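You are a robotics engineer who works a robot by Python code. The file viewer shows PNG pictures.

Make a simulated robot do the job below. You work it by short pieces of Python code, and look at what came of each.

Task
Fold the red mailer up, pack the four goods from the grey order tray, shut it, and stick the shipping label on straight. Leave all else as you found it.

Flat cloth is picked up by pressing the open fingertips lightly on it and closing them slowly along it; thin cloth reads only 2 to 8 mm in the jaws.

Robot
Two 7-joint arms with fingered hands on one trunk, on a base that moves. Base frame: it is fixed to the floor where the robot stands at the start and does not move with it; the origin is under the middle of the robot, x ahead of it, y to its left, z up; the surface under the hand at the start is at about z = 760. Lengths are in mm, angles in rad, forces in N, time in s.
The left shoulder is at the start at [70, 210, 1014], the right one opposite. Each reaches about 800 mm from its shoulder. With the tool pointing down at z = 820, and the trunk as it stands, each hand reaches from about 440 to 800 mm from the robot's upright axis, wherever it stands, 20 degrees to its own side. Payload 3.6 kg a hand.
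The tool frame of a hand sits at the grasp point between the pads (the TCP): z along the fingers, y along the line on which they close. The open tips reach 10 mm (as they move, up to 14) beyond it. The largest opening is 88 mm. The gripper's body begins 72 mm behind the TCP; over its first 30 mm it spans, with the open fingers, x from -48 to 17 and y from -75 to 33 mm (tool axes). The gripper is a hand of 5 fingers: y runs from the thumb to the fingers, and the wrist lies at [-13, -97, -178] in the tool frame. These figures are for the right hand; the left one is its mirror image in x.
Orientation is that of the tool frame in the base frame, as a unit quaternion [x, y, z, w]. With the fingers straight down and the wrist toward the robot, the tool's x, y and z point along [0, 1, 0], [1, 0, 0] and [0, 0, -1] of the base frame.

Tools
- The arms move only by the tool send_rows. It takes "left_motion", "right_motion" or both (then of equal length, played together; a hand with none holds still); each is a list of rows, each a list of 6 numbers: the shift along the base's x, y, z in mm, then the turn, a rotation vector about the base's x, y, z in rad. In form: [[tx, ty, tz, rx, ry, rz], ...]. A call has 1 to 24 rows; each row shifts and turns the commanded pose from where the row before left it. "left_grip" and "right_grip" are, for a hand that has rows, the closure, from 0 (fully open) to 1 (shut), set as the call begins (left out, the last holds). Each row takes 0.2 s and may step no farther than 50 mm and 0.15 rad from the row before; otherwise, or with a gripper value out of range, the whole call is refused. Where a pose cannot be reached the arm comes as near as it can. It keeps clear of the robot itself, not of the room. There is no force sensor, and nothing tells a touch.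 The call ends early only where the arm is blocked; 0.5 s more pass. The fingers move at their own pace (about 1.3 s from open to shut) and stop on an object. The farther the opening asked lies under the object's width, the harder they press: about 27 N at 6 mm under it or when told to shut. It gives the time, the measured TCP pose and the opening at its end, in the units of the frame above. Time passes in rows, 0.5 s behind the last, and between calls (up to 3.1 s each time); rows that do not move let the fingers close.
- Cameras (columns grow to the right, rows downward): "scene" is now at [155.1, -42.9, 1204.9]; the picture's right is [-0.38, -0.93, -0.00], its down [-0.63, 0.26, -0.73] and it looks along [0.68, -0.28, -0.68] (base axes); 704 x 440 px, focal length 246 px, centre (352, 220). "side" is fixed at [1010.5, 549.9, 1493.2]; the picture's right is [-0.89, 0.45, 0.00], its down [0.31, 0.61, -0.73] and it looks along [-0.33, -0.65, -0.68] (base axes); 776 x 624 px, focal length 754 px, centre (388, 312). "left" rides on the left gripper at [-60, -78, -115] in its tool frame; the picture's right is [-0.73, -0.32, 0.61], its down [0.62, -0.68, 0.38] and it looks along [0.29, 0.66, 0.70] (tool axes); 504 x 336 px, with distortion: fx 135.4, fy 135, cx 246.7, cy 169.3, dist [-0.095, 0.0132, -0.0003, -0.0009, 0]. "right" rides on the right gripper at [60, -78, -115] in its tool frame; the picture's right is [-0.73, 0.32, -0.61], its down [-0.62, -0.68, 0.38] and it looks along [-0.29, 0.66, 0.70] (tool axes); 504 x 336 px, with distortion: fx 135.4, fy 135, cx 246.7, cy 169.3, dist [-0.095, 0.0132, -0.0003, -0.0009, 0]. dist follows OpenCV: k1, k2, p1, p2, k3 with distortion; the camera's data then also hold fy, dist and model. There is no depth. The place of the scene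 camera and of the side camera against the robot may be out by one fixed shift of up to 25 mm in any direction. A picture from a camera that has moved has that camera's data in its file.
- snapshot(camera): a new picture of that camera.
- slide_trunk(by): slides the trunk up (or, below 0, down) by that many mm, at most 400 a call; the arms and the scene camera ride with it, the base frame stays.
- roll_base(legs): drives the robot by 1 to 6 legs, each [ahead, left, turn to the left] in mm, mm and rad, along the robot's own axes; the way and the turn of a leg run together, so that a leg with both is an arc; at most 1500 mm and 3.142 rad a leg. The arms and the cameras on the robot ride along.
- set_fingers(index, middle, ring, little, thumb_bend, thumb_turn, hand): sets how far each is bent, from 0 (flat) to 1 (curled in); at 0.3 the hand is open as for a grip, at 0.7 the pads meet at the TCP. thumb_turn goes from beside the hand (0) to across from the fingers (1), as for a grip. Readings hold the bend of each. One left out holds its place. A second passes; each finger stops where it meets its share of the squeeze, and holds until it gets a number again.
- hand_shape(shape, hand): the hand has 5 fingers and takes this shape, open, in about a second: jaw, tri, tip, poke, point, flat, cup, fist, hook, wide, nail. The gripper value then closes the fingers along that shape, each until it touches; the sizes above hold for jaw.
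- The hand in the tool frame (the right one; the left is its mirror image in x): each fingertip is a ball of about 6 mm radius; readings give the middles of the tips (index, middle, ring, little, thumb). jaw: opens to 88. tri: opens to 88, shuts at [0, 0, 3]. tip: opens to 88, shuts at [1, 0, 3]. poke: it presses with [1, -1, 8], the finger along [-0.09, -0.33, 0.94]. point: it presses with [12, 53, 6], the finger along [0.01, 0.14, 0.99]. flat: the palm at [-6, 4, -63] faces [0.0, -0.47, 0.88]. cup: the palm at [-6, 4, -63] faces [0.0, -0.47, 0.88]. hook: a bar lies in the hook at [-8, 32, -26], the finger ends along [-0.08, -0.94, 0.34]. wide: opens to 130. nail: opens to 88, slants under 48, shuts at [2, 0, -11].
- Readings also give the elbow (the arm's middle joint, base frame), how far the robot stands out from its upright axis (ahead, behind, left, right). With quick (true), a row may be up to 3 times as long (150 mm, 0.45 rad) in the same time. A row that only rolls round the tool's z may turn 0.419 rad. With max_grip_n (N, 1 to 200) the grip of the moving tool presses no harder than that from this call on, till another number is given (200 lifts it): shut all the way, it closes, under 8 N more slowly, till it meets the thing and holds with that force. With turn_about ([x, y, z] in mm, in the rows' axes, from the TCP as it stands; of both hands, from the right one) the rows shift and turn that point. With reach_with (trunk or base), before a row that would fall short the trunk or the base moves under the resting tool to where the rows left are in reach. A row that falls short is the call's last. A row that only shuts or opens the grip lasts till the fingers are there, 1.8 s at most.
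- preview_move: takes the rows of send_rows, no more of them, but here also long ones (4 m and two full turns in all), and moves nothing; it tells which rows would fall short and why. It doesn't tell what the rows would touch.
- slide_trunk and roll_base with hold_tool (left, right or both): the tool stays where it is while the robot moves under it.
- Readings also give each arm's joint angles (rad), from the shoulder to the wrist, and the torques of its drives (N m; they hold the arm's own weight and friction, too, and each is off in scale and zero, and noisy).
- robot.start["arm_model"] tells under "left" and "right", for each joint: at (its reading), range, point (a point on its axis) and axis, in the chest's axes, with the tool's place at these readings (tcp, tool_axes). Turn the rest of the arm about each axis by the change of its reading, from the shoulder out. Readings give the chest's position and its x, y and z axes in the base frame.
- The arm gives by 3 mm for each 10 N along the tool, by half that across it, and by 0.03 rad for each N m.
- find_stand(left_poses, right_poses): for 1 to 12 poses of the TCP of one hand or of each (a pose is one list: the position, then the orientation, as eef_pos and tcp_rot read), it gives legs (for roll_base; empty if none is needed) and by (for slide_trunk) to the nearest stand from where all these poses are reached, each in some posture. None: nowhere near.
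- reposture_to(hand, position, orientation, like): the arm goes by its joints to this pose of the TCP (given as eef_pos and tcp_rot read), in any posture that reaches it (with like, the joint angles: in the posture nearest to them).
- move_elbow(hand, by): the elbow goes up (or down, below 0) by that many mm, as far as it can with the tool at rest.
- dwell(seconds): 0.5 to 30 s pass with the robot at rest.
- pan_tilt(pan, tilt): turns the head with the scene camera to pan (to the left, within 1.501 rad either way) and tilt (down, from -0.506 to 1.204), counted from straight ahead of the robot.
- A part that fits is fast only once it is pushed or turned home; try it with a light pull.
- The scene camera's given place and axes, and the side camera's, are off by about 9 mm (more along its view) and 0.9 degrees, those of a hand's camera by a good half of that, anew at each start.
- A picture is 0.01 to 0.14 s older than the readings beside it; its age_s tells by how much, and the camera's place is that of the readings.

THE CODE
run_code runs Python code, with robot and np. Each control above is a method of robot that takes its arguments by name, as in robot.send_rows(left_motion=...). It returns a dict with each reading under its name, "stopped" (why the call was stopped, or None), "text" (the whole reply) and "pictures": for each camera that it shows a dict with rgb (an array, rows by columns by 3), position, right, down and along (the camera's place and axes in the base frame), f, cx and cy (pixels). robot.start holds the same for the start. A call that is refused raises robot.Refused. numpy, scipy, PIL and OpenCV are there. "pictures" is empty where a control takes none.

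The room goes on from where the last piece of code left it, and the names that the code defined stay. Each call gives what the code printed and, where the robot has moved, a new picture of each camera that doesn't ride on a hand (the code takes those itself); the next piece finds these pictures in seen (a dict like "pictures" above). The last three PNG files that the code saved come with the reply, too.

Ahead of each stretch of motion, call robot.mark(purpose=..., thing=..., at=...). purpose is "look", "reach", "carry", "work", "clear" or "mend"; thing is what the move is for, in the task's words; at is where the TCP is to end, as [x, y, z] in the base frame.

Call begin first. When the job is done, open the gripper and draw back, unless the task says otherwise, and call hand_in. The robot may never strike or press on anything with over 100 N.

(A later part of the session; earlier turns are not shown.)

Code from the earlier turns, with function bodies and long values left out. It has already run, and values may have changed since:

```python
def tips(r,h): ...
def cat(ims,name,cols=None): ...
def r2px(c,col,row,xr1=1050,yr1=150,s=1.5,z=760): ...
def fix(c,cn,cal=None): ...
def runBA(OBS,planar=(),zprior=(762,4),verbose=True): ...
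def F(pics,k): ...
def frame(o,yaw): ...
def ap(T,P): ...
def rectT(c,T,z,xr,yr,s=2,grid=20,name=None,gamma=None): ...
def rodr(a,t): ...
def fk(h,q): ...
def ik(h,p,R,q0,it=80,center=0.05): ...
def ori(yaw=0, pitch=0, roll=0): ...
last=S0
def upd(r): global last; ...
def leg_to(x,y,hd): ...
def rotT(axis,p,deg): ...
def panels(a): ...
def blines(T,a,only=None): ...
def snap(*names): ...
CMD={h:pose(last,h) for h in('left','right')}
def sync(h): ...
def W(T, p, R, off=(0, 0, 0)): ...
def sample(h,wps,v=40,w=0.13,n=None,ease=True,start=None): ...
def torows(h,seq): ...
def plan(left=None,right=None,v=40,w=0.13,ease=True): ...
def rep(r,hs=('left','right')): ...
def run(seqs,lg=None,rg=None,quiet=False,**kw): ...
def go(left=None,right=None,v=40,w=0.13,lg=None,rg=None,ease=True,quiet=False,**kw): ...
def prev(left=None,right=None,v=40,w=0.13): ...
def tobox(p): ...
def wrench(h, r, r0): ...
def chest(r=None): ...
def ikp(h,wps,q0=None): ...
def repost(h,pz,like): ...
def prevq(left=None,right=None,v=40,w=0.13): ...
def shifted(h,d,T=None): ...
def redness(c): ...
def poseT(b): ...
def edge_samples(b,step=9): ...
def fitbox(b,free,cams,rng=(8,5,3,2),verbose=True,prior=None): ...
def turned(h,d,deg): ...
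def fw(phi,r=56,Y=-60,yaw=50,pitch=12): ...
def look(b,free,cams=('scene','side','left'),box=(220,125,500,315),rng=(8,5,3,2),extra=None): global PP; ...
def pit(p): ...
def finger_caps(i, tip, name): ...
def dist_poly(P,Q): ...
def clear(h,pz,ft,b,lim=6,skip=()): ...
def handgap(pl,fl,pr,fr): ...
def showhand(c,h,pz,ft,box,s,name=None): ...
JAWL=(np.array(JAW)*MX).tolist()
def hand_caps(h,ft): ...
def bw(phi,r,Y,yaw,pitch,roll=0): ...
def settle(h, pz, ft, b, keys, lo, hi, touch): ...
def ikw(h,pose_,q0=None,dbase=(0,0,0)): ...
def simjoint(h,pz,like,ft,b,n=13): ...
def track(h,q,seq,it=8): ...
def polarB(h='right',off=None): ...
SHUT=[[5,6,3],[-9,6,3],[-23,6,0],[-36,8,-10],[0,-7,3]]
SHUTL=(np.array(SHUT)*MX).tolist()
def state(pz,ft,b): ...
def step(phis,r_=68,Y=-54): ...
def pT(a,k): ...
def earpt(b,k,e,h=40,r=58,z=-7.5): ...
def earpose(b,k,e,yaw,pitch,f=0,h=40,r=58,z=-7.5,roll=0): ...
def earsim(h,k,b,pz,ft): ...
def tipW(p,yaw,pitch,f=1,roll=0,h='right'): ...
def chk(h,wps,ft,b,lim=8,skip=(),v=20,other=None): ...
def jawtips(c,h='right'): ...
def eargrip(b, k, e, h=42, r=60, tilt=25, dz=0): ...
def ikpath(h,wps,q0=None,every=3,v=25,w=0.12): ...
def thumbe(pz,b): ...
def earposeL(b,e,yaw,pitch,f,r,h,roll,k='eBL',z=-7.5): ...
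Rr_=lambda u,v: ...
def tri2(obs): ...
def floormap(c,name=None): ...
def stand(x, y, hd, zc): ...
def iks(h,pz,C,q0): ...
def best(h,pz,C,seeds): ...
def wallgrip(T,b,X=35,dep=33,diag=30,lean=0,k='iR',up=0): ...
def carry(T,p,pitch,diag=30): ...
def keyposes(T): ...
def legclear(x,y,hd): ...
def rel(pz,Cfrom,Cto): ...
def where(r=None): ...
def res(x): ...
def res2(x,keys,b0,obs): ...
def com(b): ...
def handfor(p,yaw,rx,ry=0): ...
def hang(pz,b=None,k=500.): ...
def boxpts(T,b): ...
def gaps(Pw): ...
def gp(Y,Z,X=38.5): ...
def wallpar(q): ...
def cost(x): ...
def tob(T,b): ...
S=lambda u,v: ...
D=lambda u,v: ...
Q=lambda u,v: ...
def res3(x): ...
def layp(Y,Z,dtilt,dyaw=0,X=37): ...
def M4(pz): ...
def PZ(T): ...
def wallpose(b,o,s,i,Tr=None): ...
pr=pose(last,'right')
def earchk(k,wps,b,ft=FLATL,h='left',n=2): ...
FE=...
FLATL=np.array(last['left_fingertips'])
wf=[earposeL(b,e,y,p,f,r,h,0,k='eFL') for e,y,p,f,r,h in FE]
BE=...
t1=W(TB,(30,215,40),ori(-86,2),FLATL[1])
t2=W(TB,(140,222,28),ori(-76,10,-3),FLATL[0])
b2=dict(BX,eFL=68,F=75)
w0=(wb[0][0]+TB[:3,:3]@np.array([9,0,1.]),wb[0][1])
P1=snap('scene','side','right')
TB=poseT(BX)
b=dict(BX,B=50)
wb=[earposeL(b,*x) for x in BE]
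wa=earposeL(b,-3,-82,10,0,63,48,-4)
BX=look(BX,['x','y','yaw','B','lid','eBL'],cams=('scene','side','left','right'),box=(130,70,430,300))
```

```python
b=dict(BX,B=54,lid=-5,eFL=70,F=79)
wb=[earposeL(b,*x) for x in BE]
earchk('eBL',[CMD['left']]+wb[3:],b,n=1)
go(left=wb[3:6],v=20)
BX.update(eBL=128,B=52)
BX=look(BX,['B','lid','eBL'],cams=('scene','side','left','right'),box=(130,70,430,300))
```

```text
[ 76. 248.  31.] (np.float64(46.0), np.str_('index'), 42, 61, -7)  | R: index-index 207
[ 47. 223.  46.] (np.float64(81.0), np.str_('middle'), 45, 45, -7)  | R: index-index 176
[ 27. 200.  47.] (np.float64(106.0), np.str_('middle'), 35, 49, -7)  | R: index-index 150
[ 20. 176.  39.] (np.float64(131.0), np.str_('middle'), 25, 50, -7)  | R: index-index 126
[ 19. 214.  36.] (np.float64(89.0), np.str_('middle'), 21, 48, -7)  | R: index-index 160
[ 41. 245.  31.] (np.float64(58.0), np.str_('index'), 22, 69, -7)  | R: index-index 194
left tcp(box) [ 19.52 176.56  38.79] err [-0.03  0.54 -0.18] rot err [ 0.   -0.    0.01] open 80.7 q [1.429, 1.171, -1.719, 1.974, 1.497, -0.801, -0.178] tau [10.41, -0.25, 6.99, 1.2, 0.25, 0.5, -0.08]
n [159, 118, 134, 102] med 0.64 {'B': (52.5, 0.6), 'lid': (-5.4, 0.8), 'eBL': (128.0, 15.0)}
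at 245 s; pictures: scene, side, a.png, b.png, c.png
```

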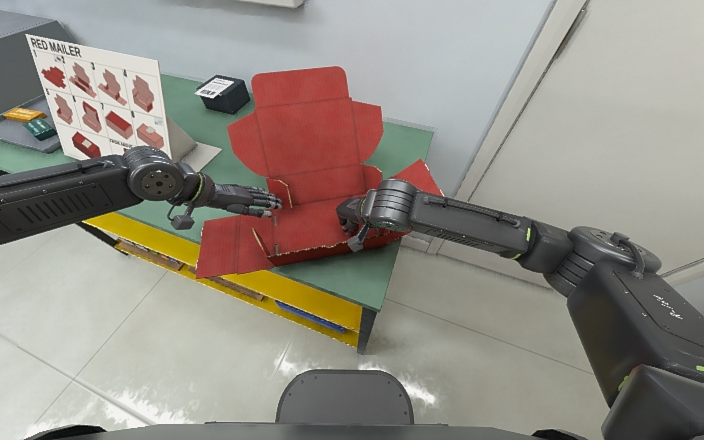

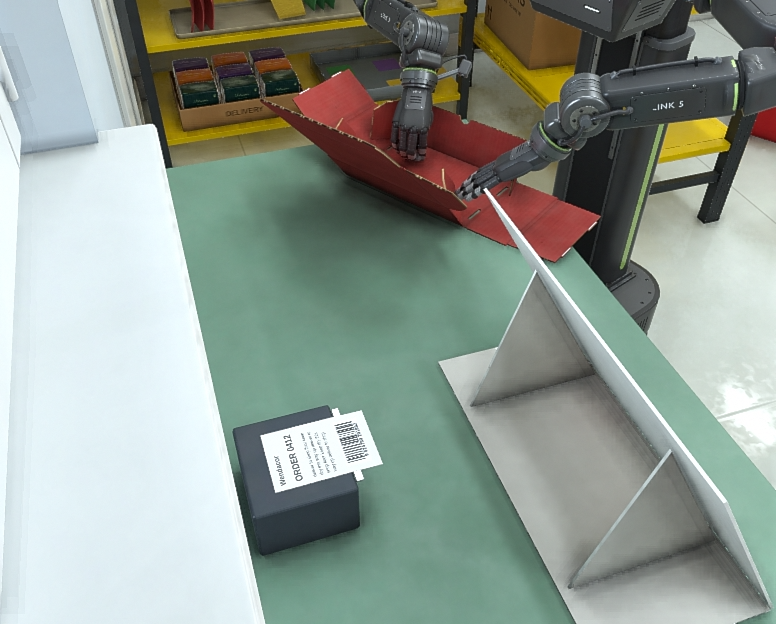

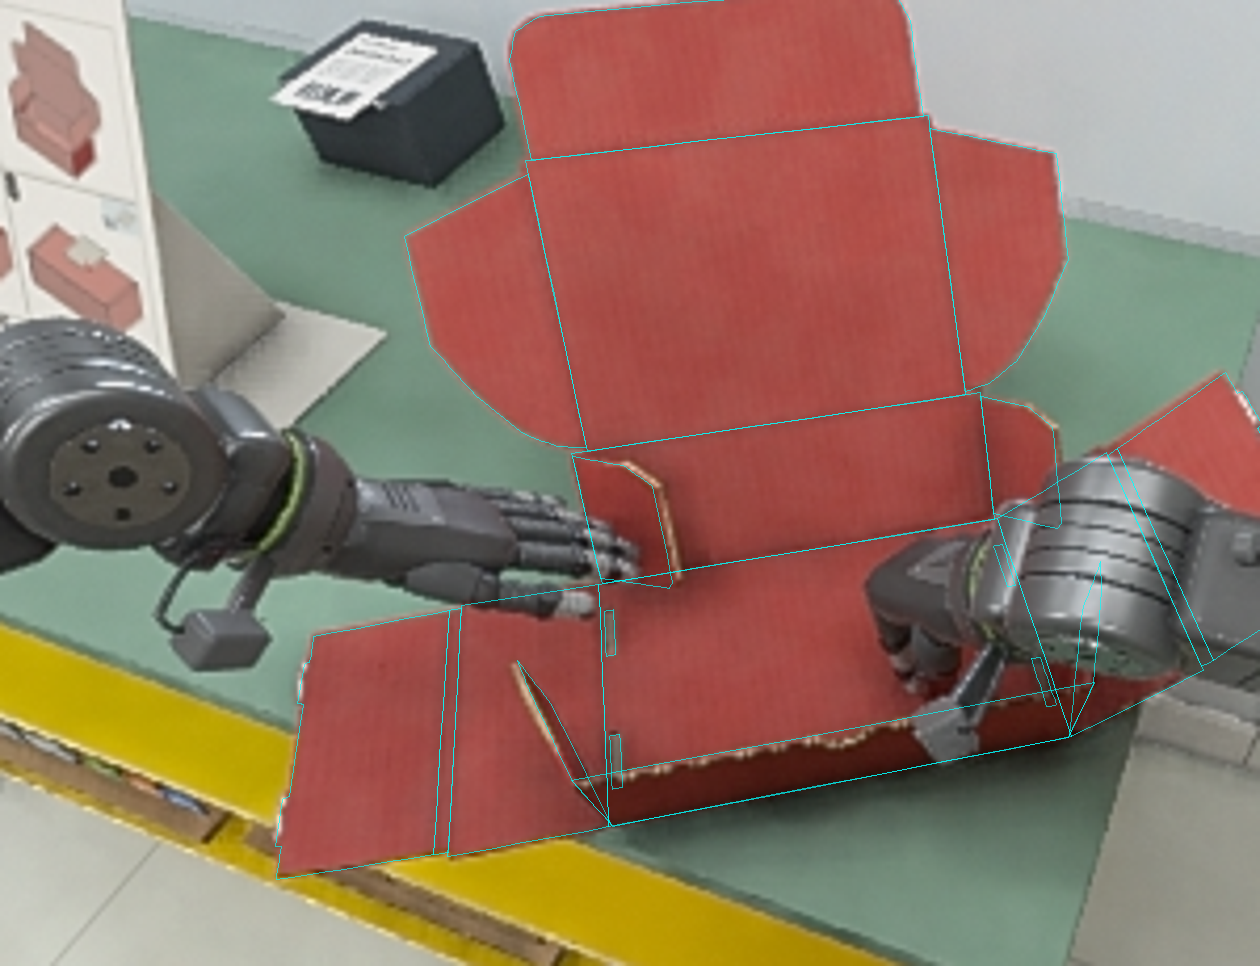

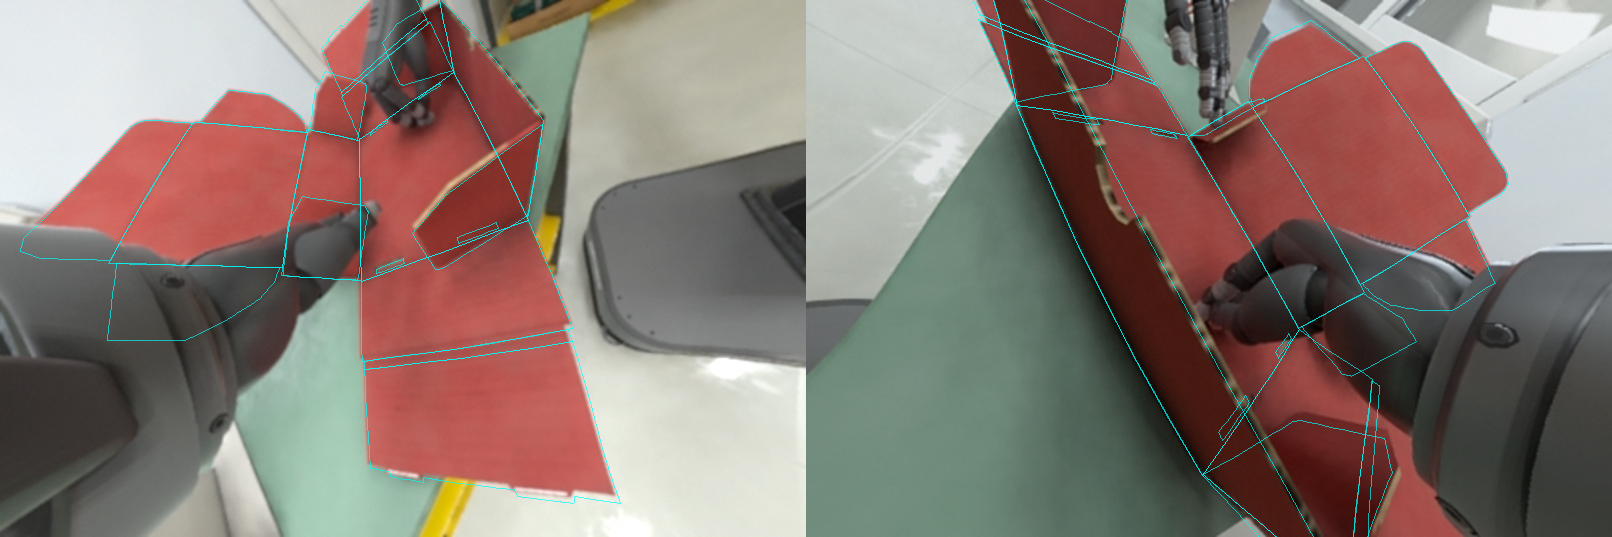

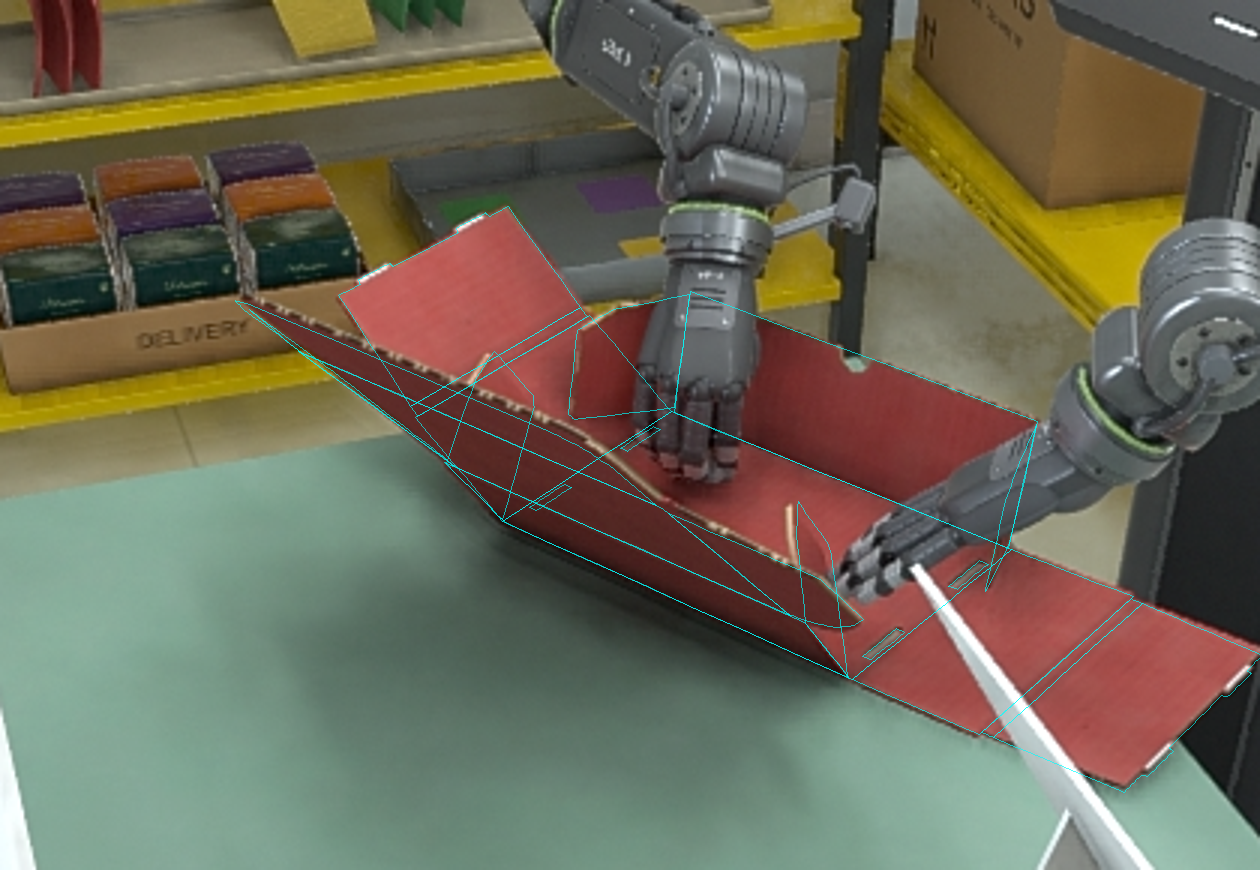

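```python
b=dict(BX,B=48,lid=-5,eBL=70)
g=eargrip(b,'eBL',70,h=40,r=58,tilt=25); pre=(g[0]-g[1][:,2]*68,g[1])
r1=W(TB,(52,262,65),ori(-76,0)); r2=W(TB,(68,250,125),ori(-74,0))
HALFL=np.array(JAWL)*.55+np.array(SHUTL)*.45
for pz in sample('left',[r1,r2,pre],20,ease=False,start=wb[7]): print(np.round(tobox(pz[0])),clear('left',pz,FLATL,b,lim=14))
print('jaw',clear('left',pre,JAWL,b,lim=25))
for pz in sample('left',[g],15,ease=False,start=pre): print(np.round(tobox(pz[0])),clear('left',pz,HALFL,b,lim=10))
print('shut',clear('left',g,SHUTL,b,lim=10))
ws=[eargrip(dict(b,B=B),'eBL',e,h=40,r=58,tilt=25) for B,e in((58,80),(68,92),(78,104),(86,112),(92,115))]
for pz,(B,e) in zip(ws,((58,80),(68,92),(78,104),(86,112),(92,115))): print(np.round(tobox(pz[0])),np.round(TB[:3,:3].T@pz[1][:,2],2),clear('left',pz,SHUTL,dict(b,B=B,eBL=e),lim=14,skip=('eBL',)),handgap(pz,SHUTL,pr,SHUT))
q=ikpath('left',wb[6:]+[r1,r2,pre,g]+ws,every=3); print(prevq(left=wb[6:]+[r1,r2,pre,g]+ws))
```

```text
[ 46. 253.  47.] 
[ 51. 261.  63.] 
[ 56. 259.  81.] 
[ 61. 255.  98.] 
[ 66. 252. 116.] 
[ 70. 241. 125.] 
[ 74. 223. 126.] 
[ 78. 206. 127.] 
[ 81. 188. 128.] 
[ 85. 170. 129.] 
[ 89. 153. 130.] 
jaw 
[ 85. 151. 117.] 
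[ 80. 149. 105.] 
[ 76. 147.  92.] 
[ 72. 145.  79.] 
[ 68. 143.  66.] 
shut eBL:index -2
[ 54. 133.  64.] [-0.13 -0.07 -0.99]  middle-index 144
[ 43. 121.  59.] [ 0.05  0.01 -1.  ]  index-index 123
[ 35. 109.  51.] [ 0.21  0.1  -0.97]  index-index 105
[ 31. 101.  44.] [ 0.33  0.16 -0.93]  index-index 95
[28. 98. 38.] [ 0.41  0.18 -0.89]  index-index 90
0 [ 19. 201.  37.] ep  0 mg 0.52 [ 1.1   1.23 -1.34  1.95  1.54 -0.9  -0.36] elb [-187.  499.  268.]
3 [ 47. 254.  50.] ep  0 mg 0.44 [ 0.92  1.28 -1.09  1.77  1.82 -0.97 -0.81] elb [-207.  511.  264.]
6 [ 66. 251. 119.] ep  0 mg 0.34 [ 1.24  1.28 -1.25  1.75  1.89 -1.08 -0.72] elb [-193.  507.  293.]
9 [ 78. 203. 127.] ep  0 mg 0.15 [ 1.39  1.06 -1.41  1.46  2.18 -1.26 -1.01] elb [-139.  461.  295.]
12 [ 88. 152. 128.] ep  1 mg 0.00 [ 1.75  0.69 -2.15  1.05  2.86 -1.41 -1.53] elb [-82. 371. 352.]
15 [ 66. 141.  66.] ep  0 mg 0.03 [ 1.28  0.8  -1.44  1.2   2.31 -1.39 -1.3 ] elb [-100.  397.  258.]
18 [ 48. 126.  61.] ep  0 mg 0.37 [ 1.21  0.96 -1.35  1.67  1.87 -1.04 -0.85] elb [-129.  441.  257.]
21 [ 36. 111.  52.] ep  0 mg 0.51 [ 1.17  1.01 -1.38  1.99  1.24 -0.9  -0.22] elb [-140.  452.  254.]
24 [28. 98. 38.] ep  0 mg 0.32 [ 1.06  0.96 -1.43  2.19  0.52 -1.03  0.36] elb [-141.  443.  229.]
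21 rows: every row is in reach
at 245 s; pictures: scene, side
```

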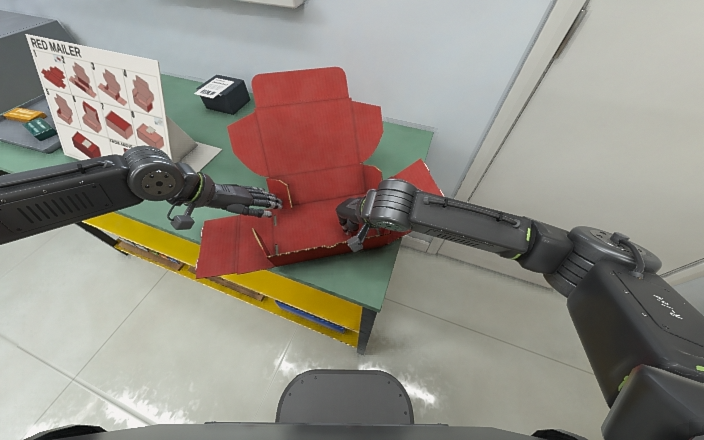

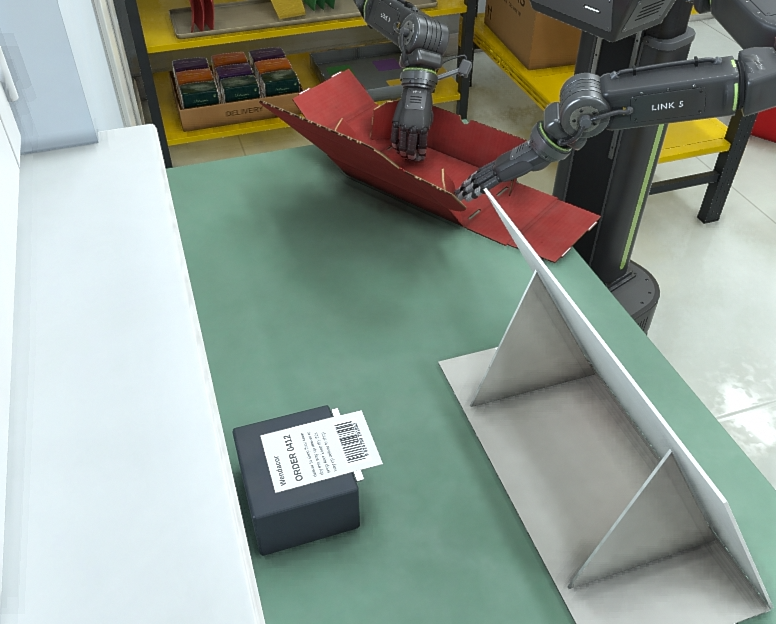

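```python
for tilt in (33,38):
    g=eargrip(b,'eBL',70,h=40,r=58,tilt=tilt); g2=eargrip(b,'eBL',70,h=40,r=58,tilt=tilt+8); pre=(g[0]-g2[1][:,2]*66,g2[1])
    print('tilt',tilt,'flat',clear('left',pre,FLATL,b,lim=20),'jaw',clear('left',pre,JAWL,b,lim=25),'shut',clear('left',g,SHUTL,b,lim=10))
    BEs=((58,80),(68,92),(78,103),(86,110),(92,112))
    ws=[eargrip(dict(b,B=B),'eBL',e,h=40,r=58,tilt=tilt) for B,e in BEs]
    for pz,(B,e) in zip(ws,BEs): print(np.round(tobox(pz[0])),clear('left',pz,SHUTL,dict(b,B=B,eBL=e),lim=22,skip=('eBL','base','oL')),handgap(pz,SHUTL,pr,SHUT))
    q=ikpath('left',wb[6:]+[r1,r2,pre,g]+ws,every=3)
```

```text
tilt 33 flat  jaw  shut eBL:index -2
[ 54. 133.  64.]  index-index 143
[ 43. 121.  59.]  index-index 122
[ 35. 110.  51.]  index-index 104
[ 30. 103.  44.] B:little 20 index-index 94
[ 26. 101.  38.] F:cam 11 | B:little 20 | lid:little 21 | eFL:cam 13 index-index 90
0 [ 19. 201.  37.] ep  0 mg 0.52 [ 1.1   1.23 -1.34  1.95  1.54 -0.9  -0.36] elb [-187.  499.  268.]
3 [ 47. 254.  50.] ep  0 mg 0.44 [ 0.92  1.28 -1.09  1.77  1.82 -0.97 -0.81] elb [-207.  511.  264.]
6 [ 66. 251. 119.] ep  0 mg 0.34 [ 1.24  1.28 -1.25  1.75  1.89 -1.08 -0.72] elb [-193.  507.  293.]
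9 [ 70. 199. 128.] ep  0 mg 0.25 [ 1.27  1.13 -1.27  1.61  2.09 -1.16 -1.03] elb [-159.  479.  284.]
12 [ 70. 153. 112.] ep  0 mg 0.14 [ 1.27  0.95 -1.31  1.42  2.24 -1.28 -1.29] elb [-124.  438.  270.]
15 [ 61. 138.  65.] ep  0 mg 0.23 [ 1.18  0.92 -1.3   1.48  2.1  -1.18 -1.19] elb [-124.  432.  250.]
18 [ 44. 123.  60.] ep  0 mg 0.50 [ 1.15  1.02 -1.31  1.87  1.57 -0.91 -0.66] elb [-144.  457.  253.]
21 [ 33. 108.  49.] ep  0 mg 0.38 [ 1.1   1.01 -1.37  2.13  0.82 -0.93  0.02] elb [-146.  454.  241.]
23 [ 26. 101.  38.] ep  0 mg 0.28 [ 0.97  0.96 -1.39  2.23  0.34 -1.07  0.3 ] elb [-150.  445.  214.]
tilt 38 flat  jaw  shut eBL:index -2
[ 54. 133.  64.]  index-index 142
[ 43. 121.  59.]  index-index 121
[ 35. 110.  51.]  index-index 103
[ 30. 103.  44.] F:cam 19 | eFL:cam 20 index-index 93
[ 26. 101.  38.] F:cam 8 | eFL:cam 9 index-index 89
0 [ 19. 201.  37.] ep  0 mg 0.52 [ 1.1   1.23 -1.34  1.95  1.54 -0.9  -0.36] elb [-187.  499.  268.]
3 [ 47. 254.  50.] ep  0 mg 0.44 [ 0.92  1.28 -1.09  1.77  1.82 -0.97 -0.81] elb [-207.  511.  264.]
6 [ 66. 251. 118.] ep  0 mg 0.34 [ 1.24  1.28 -1.25  1.75  1.89 -1.08 -0.72] elb [-193.  507.  293.]
9 [ 67. 200. 128.] ep  0 mg 0.29 [ 1.22  1.16 -1.21  1.67  2.06 -1.12 -1.02] elb [-167.  486.  281.]
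12 [ 66. 154. 112.] ep  0 mg 0.21 [ 1.19  1.   -1.21  1.53  2.17 -1.21 -1.29] elb [-137.  452.  262.]
15 [ 61. 138.  65.] ep  0 mg 0.30 [ 1.12  0.96 -1.23  1.56  2.03 -1.11 -1.19] elb [-135.  442.  244.]
18 [ 44. 123.  60.] ep  0 mg 0.55 [ 1.11  1.05 -1.28  1.94  1.45 -0.87 -0.62] elb [-151.  463.  249.]
21 [ 33. 108.  49.] ep  0 mg 0.34 [ 1.06  1.01 -1.36  2.17  0.68 -0.96  0.06] elb [-149.  454.  235.]
23 [ 26. 101.  38.] ep  0 mg 0.26 [ 0.91  0.94 -1.36  2.25  0.22 -1.12  0.29] elb [-153.  442.  201.]
at 245 s; pictures: none, as the robot has not moved
```

```python
TILT=32
g=eargrip(b,'eBL',70,h=43,r=58,tilt=TILT); g2=eargrip(b,'eBL',70,h=43,r=58,tilt=TILT+8); pre=(g[0]-g2[1][:,2]*62,g2[1])
print('flat',clear('left',pre,FLATL,b,lim=20),'jaw',clear('left',pre,JAWL,b,lim=25))
for pz in sample('left',[r2,pre],20,ease=False,start=r1): print(clear('left',pz,FLATL,b,lim=18),end=';')
print(prevq(left=wb[6:]+[r1,r2,pre]))
robot.mark(purpose='reach',thing='left back ear of the red mailer, to pull the back wall upright',at=[float(x) for x in g[0]])
go(left=wb[6:]+[r1,r2,pre],v=30)
upd(robot.hand_shape(shape='jaw',hand='left'))
BX.update(eBL=70,B=48)
BX=look(BX,['x','y','yaw','B','lid','eBL'],cams=('scene','side','left','right'),box=(130,70,430,300))
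```

```text
flat  jaw 
;;;;;;;;11 rows: every row is in reach
left tcp(box) [ 72.22 157.27 127.99] err [-1.5   0.81 -0.79] rot err [0.   0.   0.01] open 80.7 q [1.395, 0.991, -1.456, 1.449, 2.32, -1.225, -1.326] tau [12.68, 0.37, 7.38, 0.74, 0.8, -0.01, -0.05]
n [155, 103, 79, 108] med 0.59 {'x': (-40.8, 0.4), 'y': (-56.7, 0.4), 'yaw': (32.6, 0.1), 'B': (51.8, 0.6), 'lid': (-7.9, 0.8), 'eBL': (68.4, 0.9)}
at 249 s; pictures: scene, side, a.png, b.png, c.png
```

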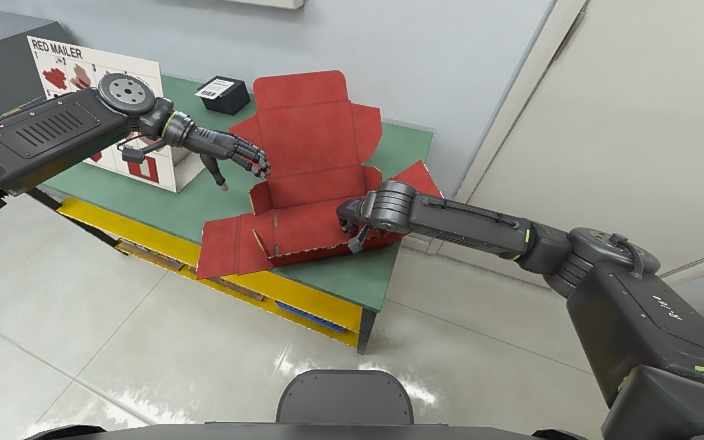

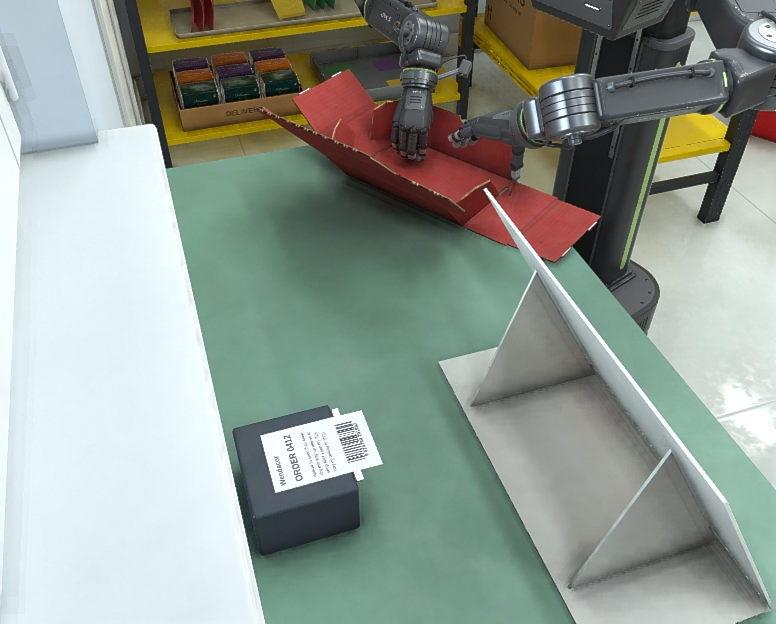

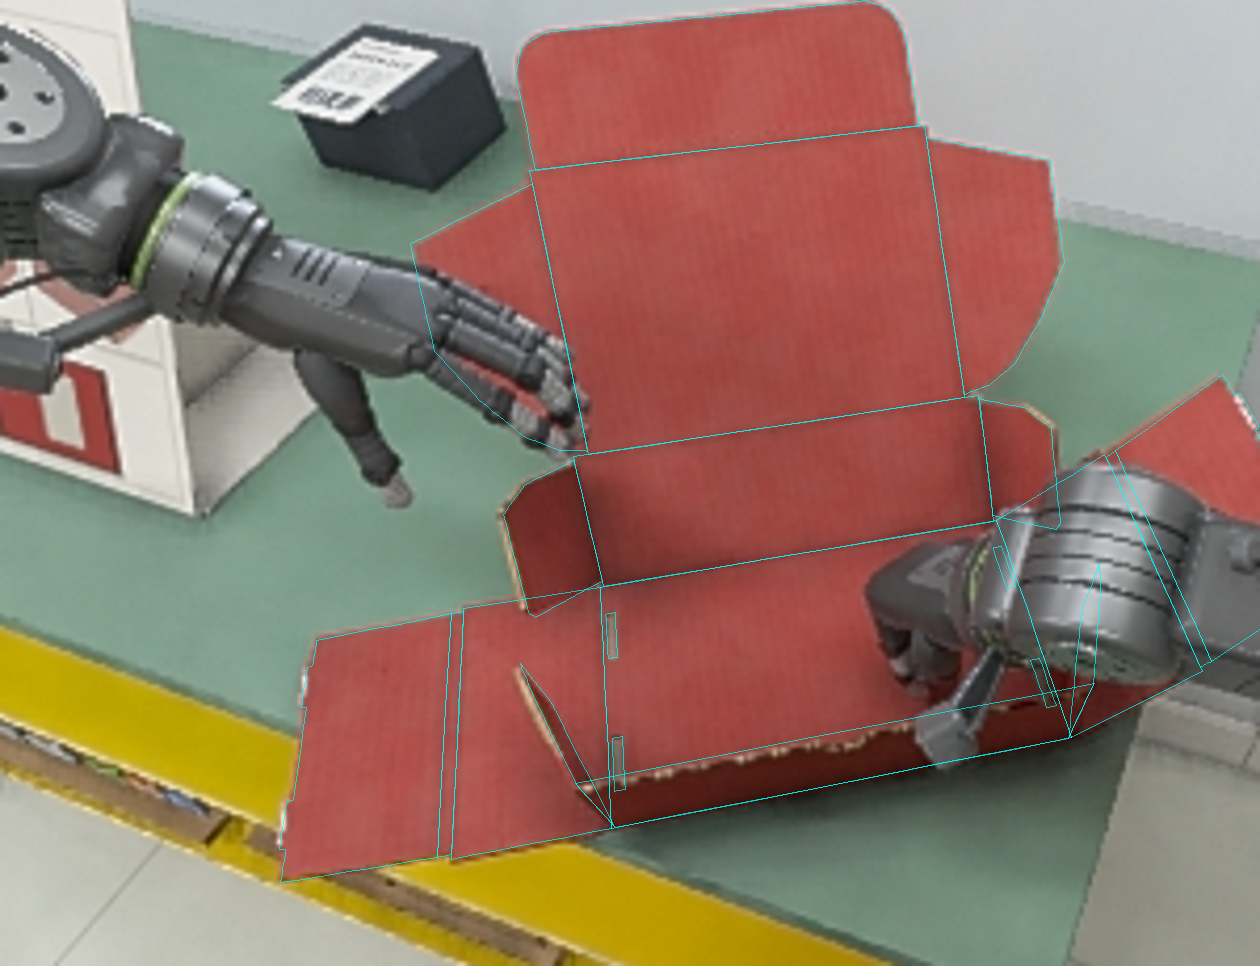

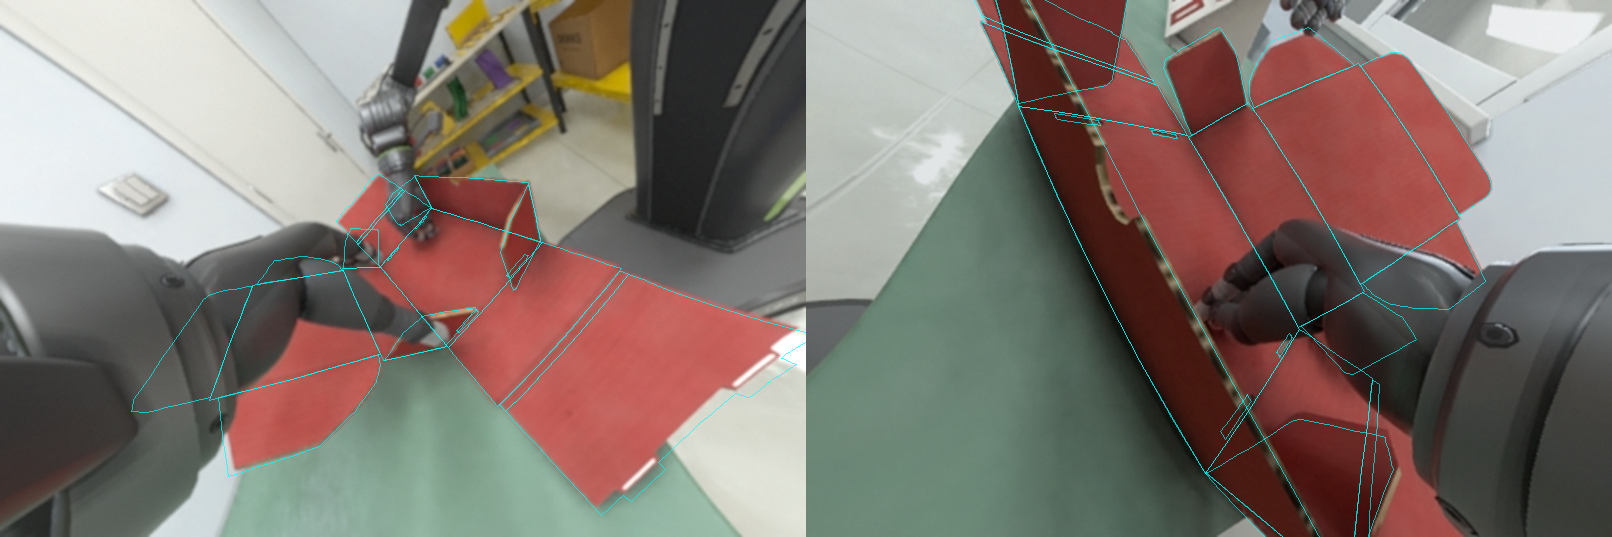

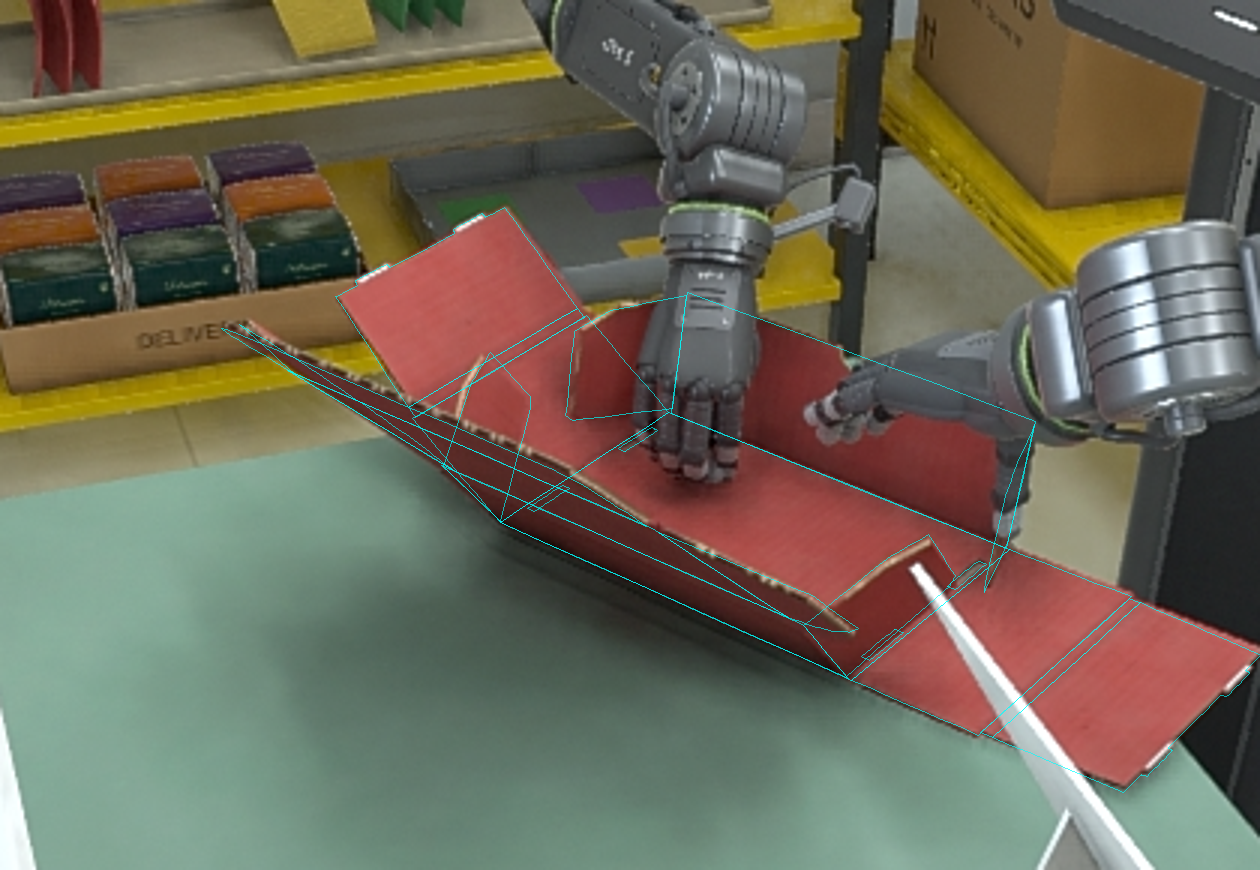

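```python
BX.update(x=-41.4,y=-56.7,yaw=32.5,B=50.5,lid=-6,eBL=68.5); TB=poseT(BX)
g=eargrip(BX,'eBL',68.5,h=42,r=57,tilt=TILT,dz=-1)
mid=(g[0]-g[1][:,2]*25,g[1])
go(left=[mid,g],v=16,lg=0.55,quiet=True)
go(left=[g],lg=1.0)
print(last['left_fingertips'])
robot.mark(purpose='work',thing='back wall of the red mailer',at=[float(x) for x in eargrip(dict(BX,B=76),'eBL',104,h=42,r=57,tilt=TILT)[0]])
BX=look(BX,['B','lid','eBL'],cams=('scene','side','left','right'),box=(130,70,430,300))
```

```text
left tcp(box) [ 68.92 144.46  64.49] err [ 1.35 -0.36 -1.42] rot err [-0.   -0.01  0.  ] open 0.1 q [1.278, 0.876, -1.461, 1.302, 2.321, -1.262, -1.417] tau [12.88, 2.88, 6.16, 0.32, 0.42, -0.51, 0.14]
[[-4.2, 3.2, 3.7], [8.6, 4.7, 2.6], [23.2, 4.0, -0.1], [36.5, 4.5, -10.3], [0.1, -6.0, 1.8]]
n [156, 100, 71, 88] med 0.52 {'B': (49.4, 0.6), 'lid': (-6.7, 0.8), 'eBL': (73.7, 1.2)}
at 253 s; pictures: scene, side, a.png, b.png, c.png
```

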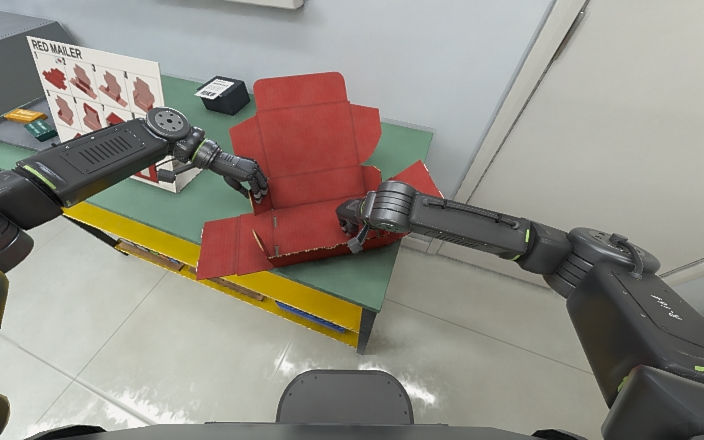

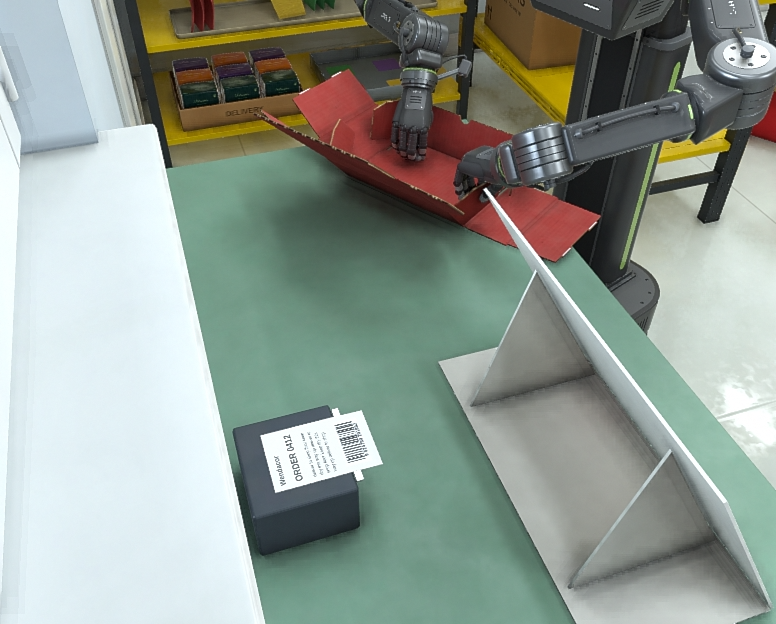

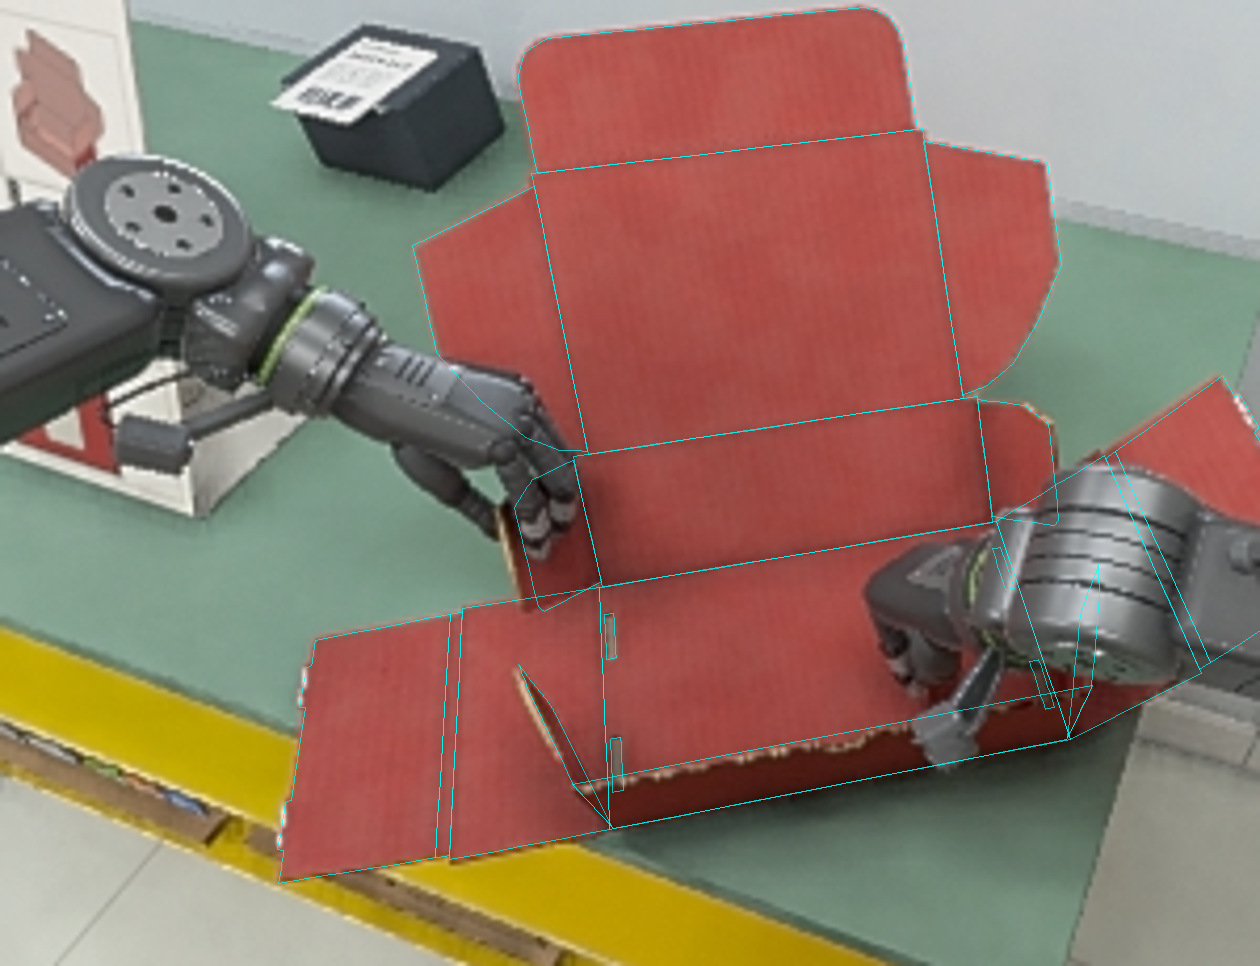

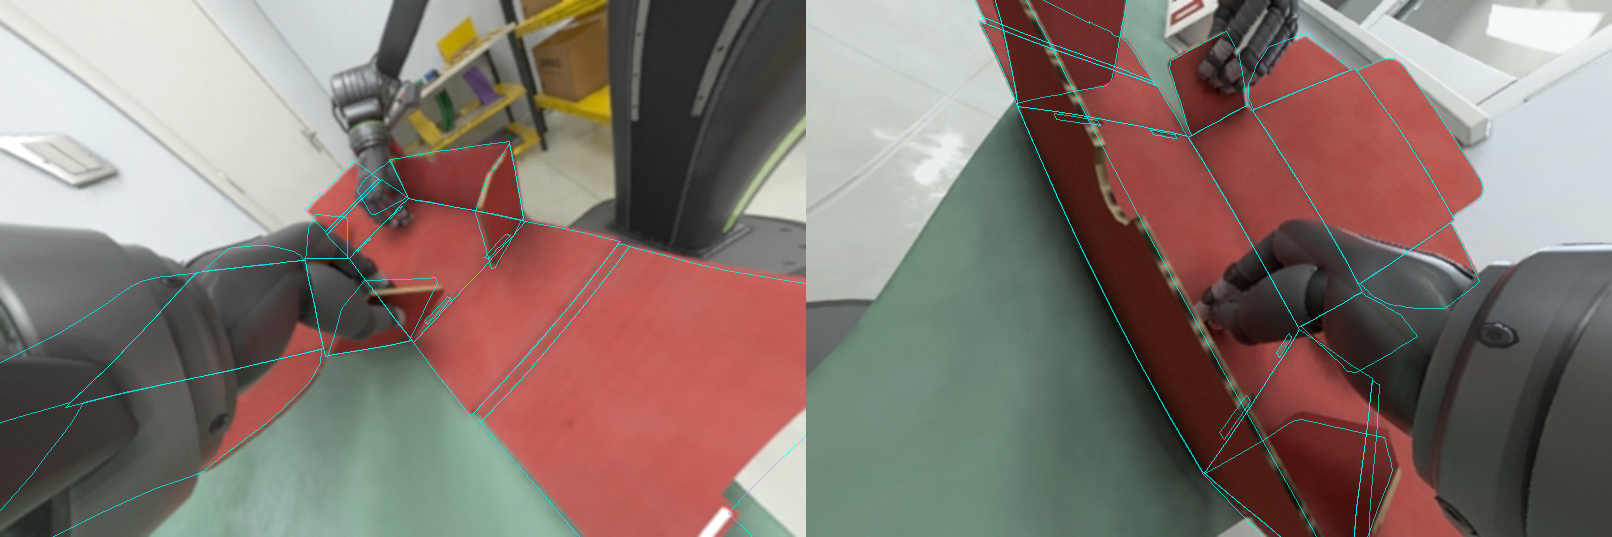

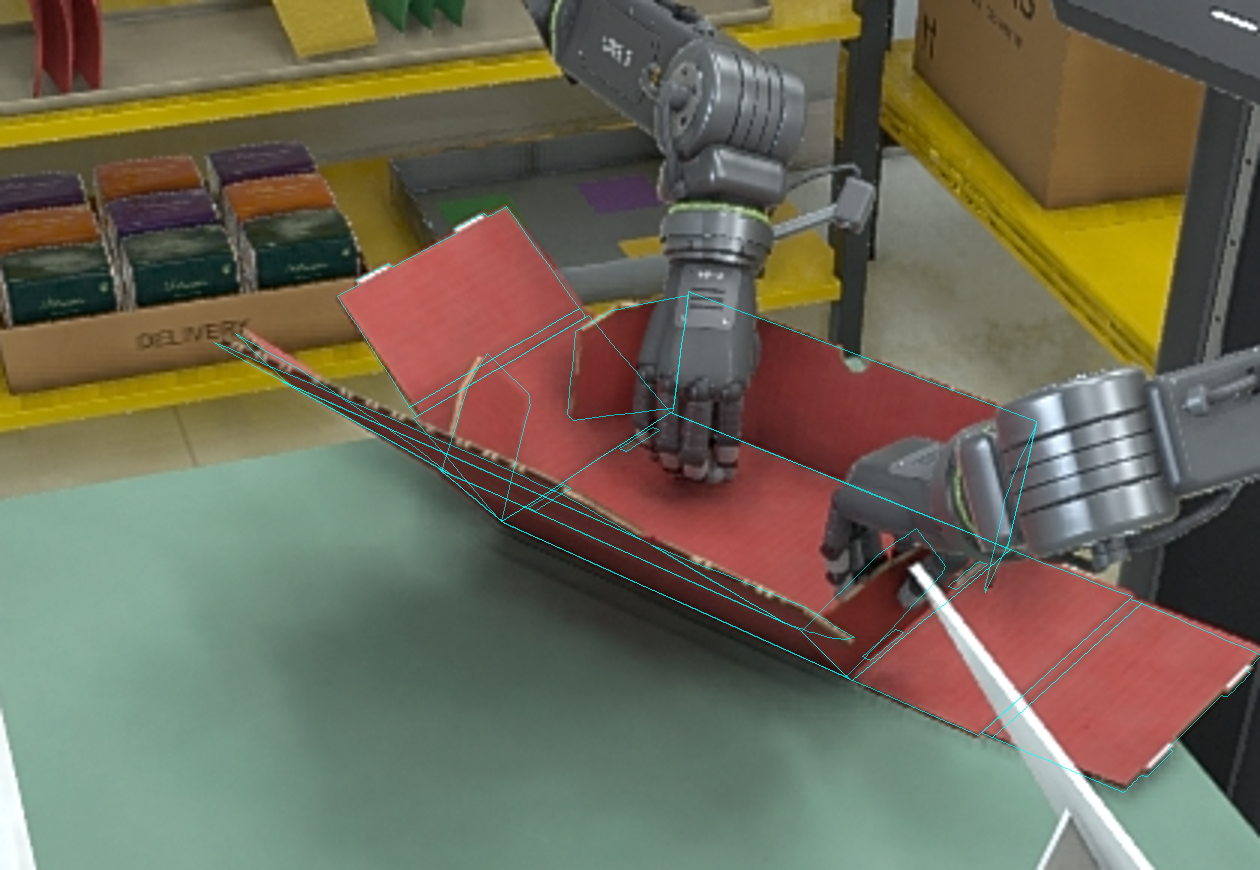

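```python
BX.update(B=49,eBL=66.5)
Erel=np.linalg.inv(TB@pT(BX,'eBL'))@M4(CMD['left'])
def earhold(B,e,b=None): 
    bb=dict(BX if b is None else b,B=B,eBL=e); return PZ(poseT(bb)@pT(bb,'eBL')@Erel)
ws=[earhold(B,e) for B,e in((56,76),(63,86),(70,96),(76,104))]
print([np.round(tobox(w[0])) for w in ws],prevq(left=ws))
go(left=ws,v=12,w=0.1)
BX.update(B=76,eBL=104)
BX=look(BX,['x','y','yaw','B','lid','oR','eBR'],cams=('scene','side','left','right'),box=(170,20,490,300))
```

```text
[array([ 57., 136.,  65.]), array([ 48., 126.,  62.]), array([ 41., 116.,  58.]), array([ 37., 108.,  53.])] 8 rows: every row is in reach
left tcp(box) [ 37.69 109.08  52.19] err [ 0.64  1.49 -0.74] rot err [ 0.01 -0.   -0.01] open 0.1 q [1.484, 0.99, -1.782, 2.082, 0.963, -0.806, 0.119] tau [10.45, 0.64, 5.85, 0.87, 0.02, -0.29, 0.18]
n [143, 104, 112, 24] med 0.66 {'x': (-41.3, 0.2), 'y': (-56.1, 0.3), 'yaw': (33.1, 0.1), 'B': (76.8, 0.9), 'lid': (-5.6, 1.2), 'oR': (34.2, 0.5), 'eBR': (74.4, 2.2)}
at 256 s; pictures: scene, side, a.png, b.png, c.png
```

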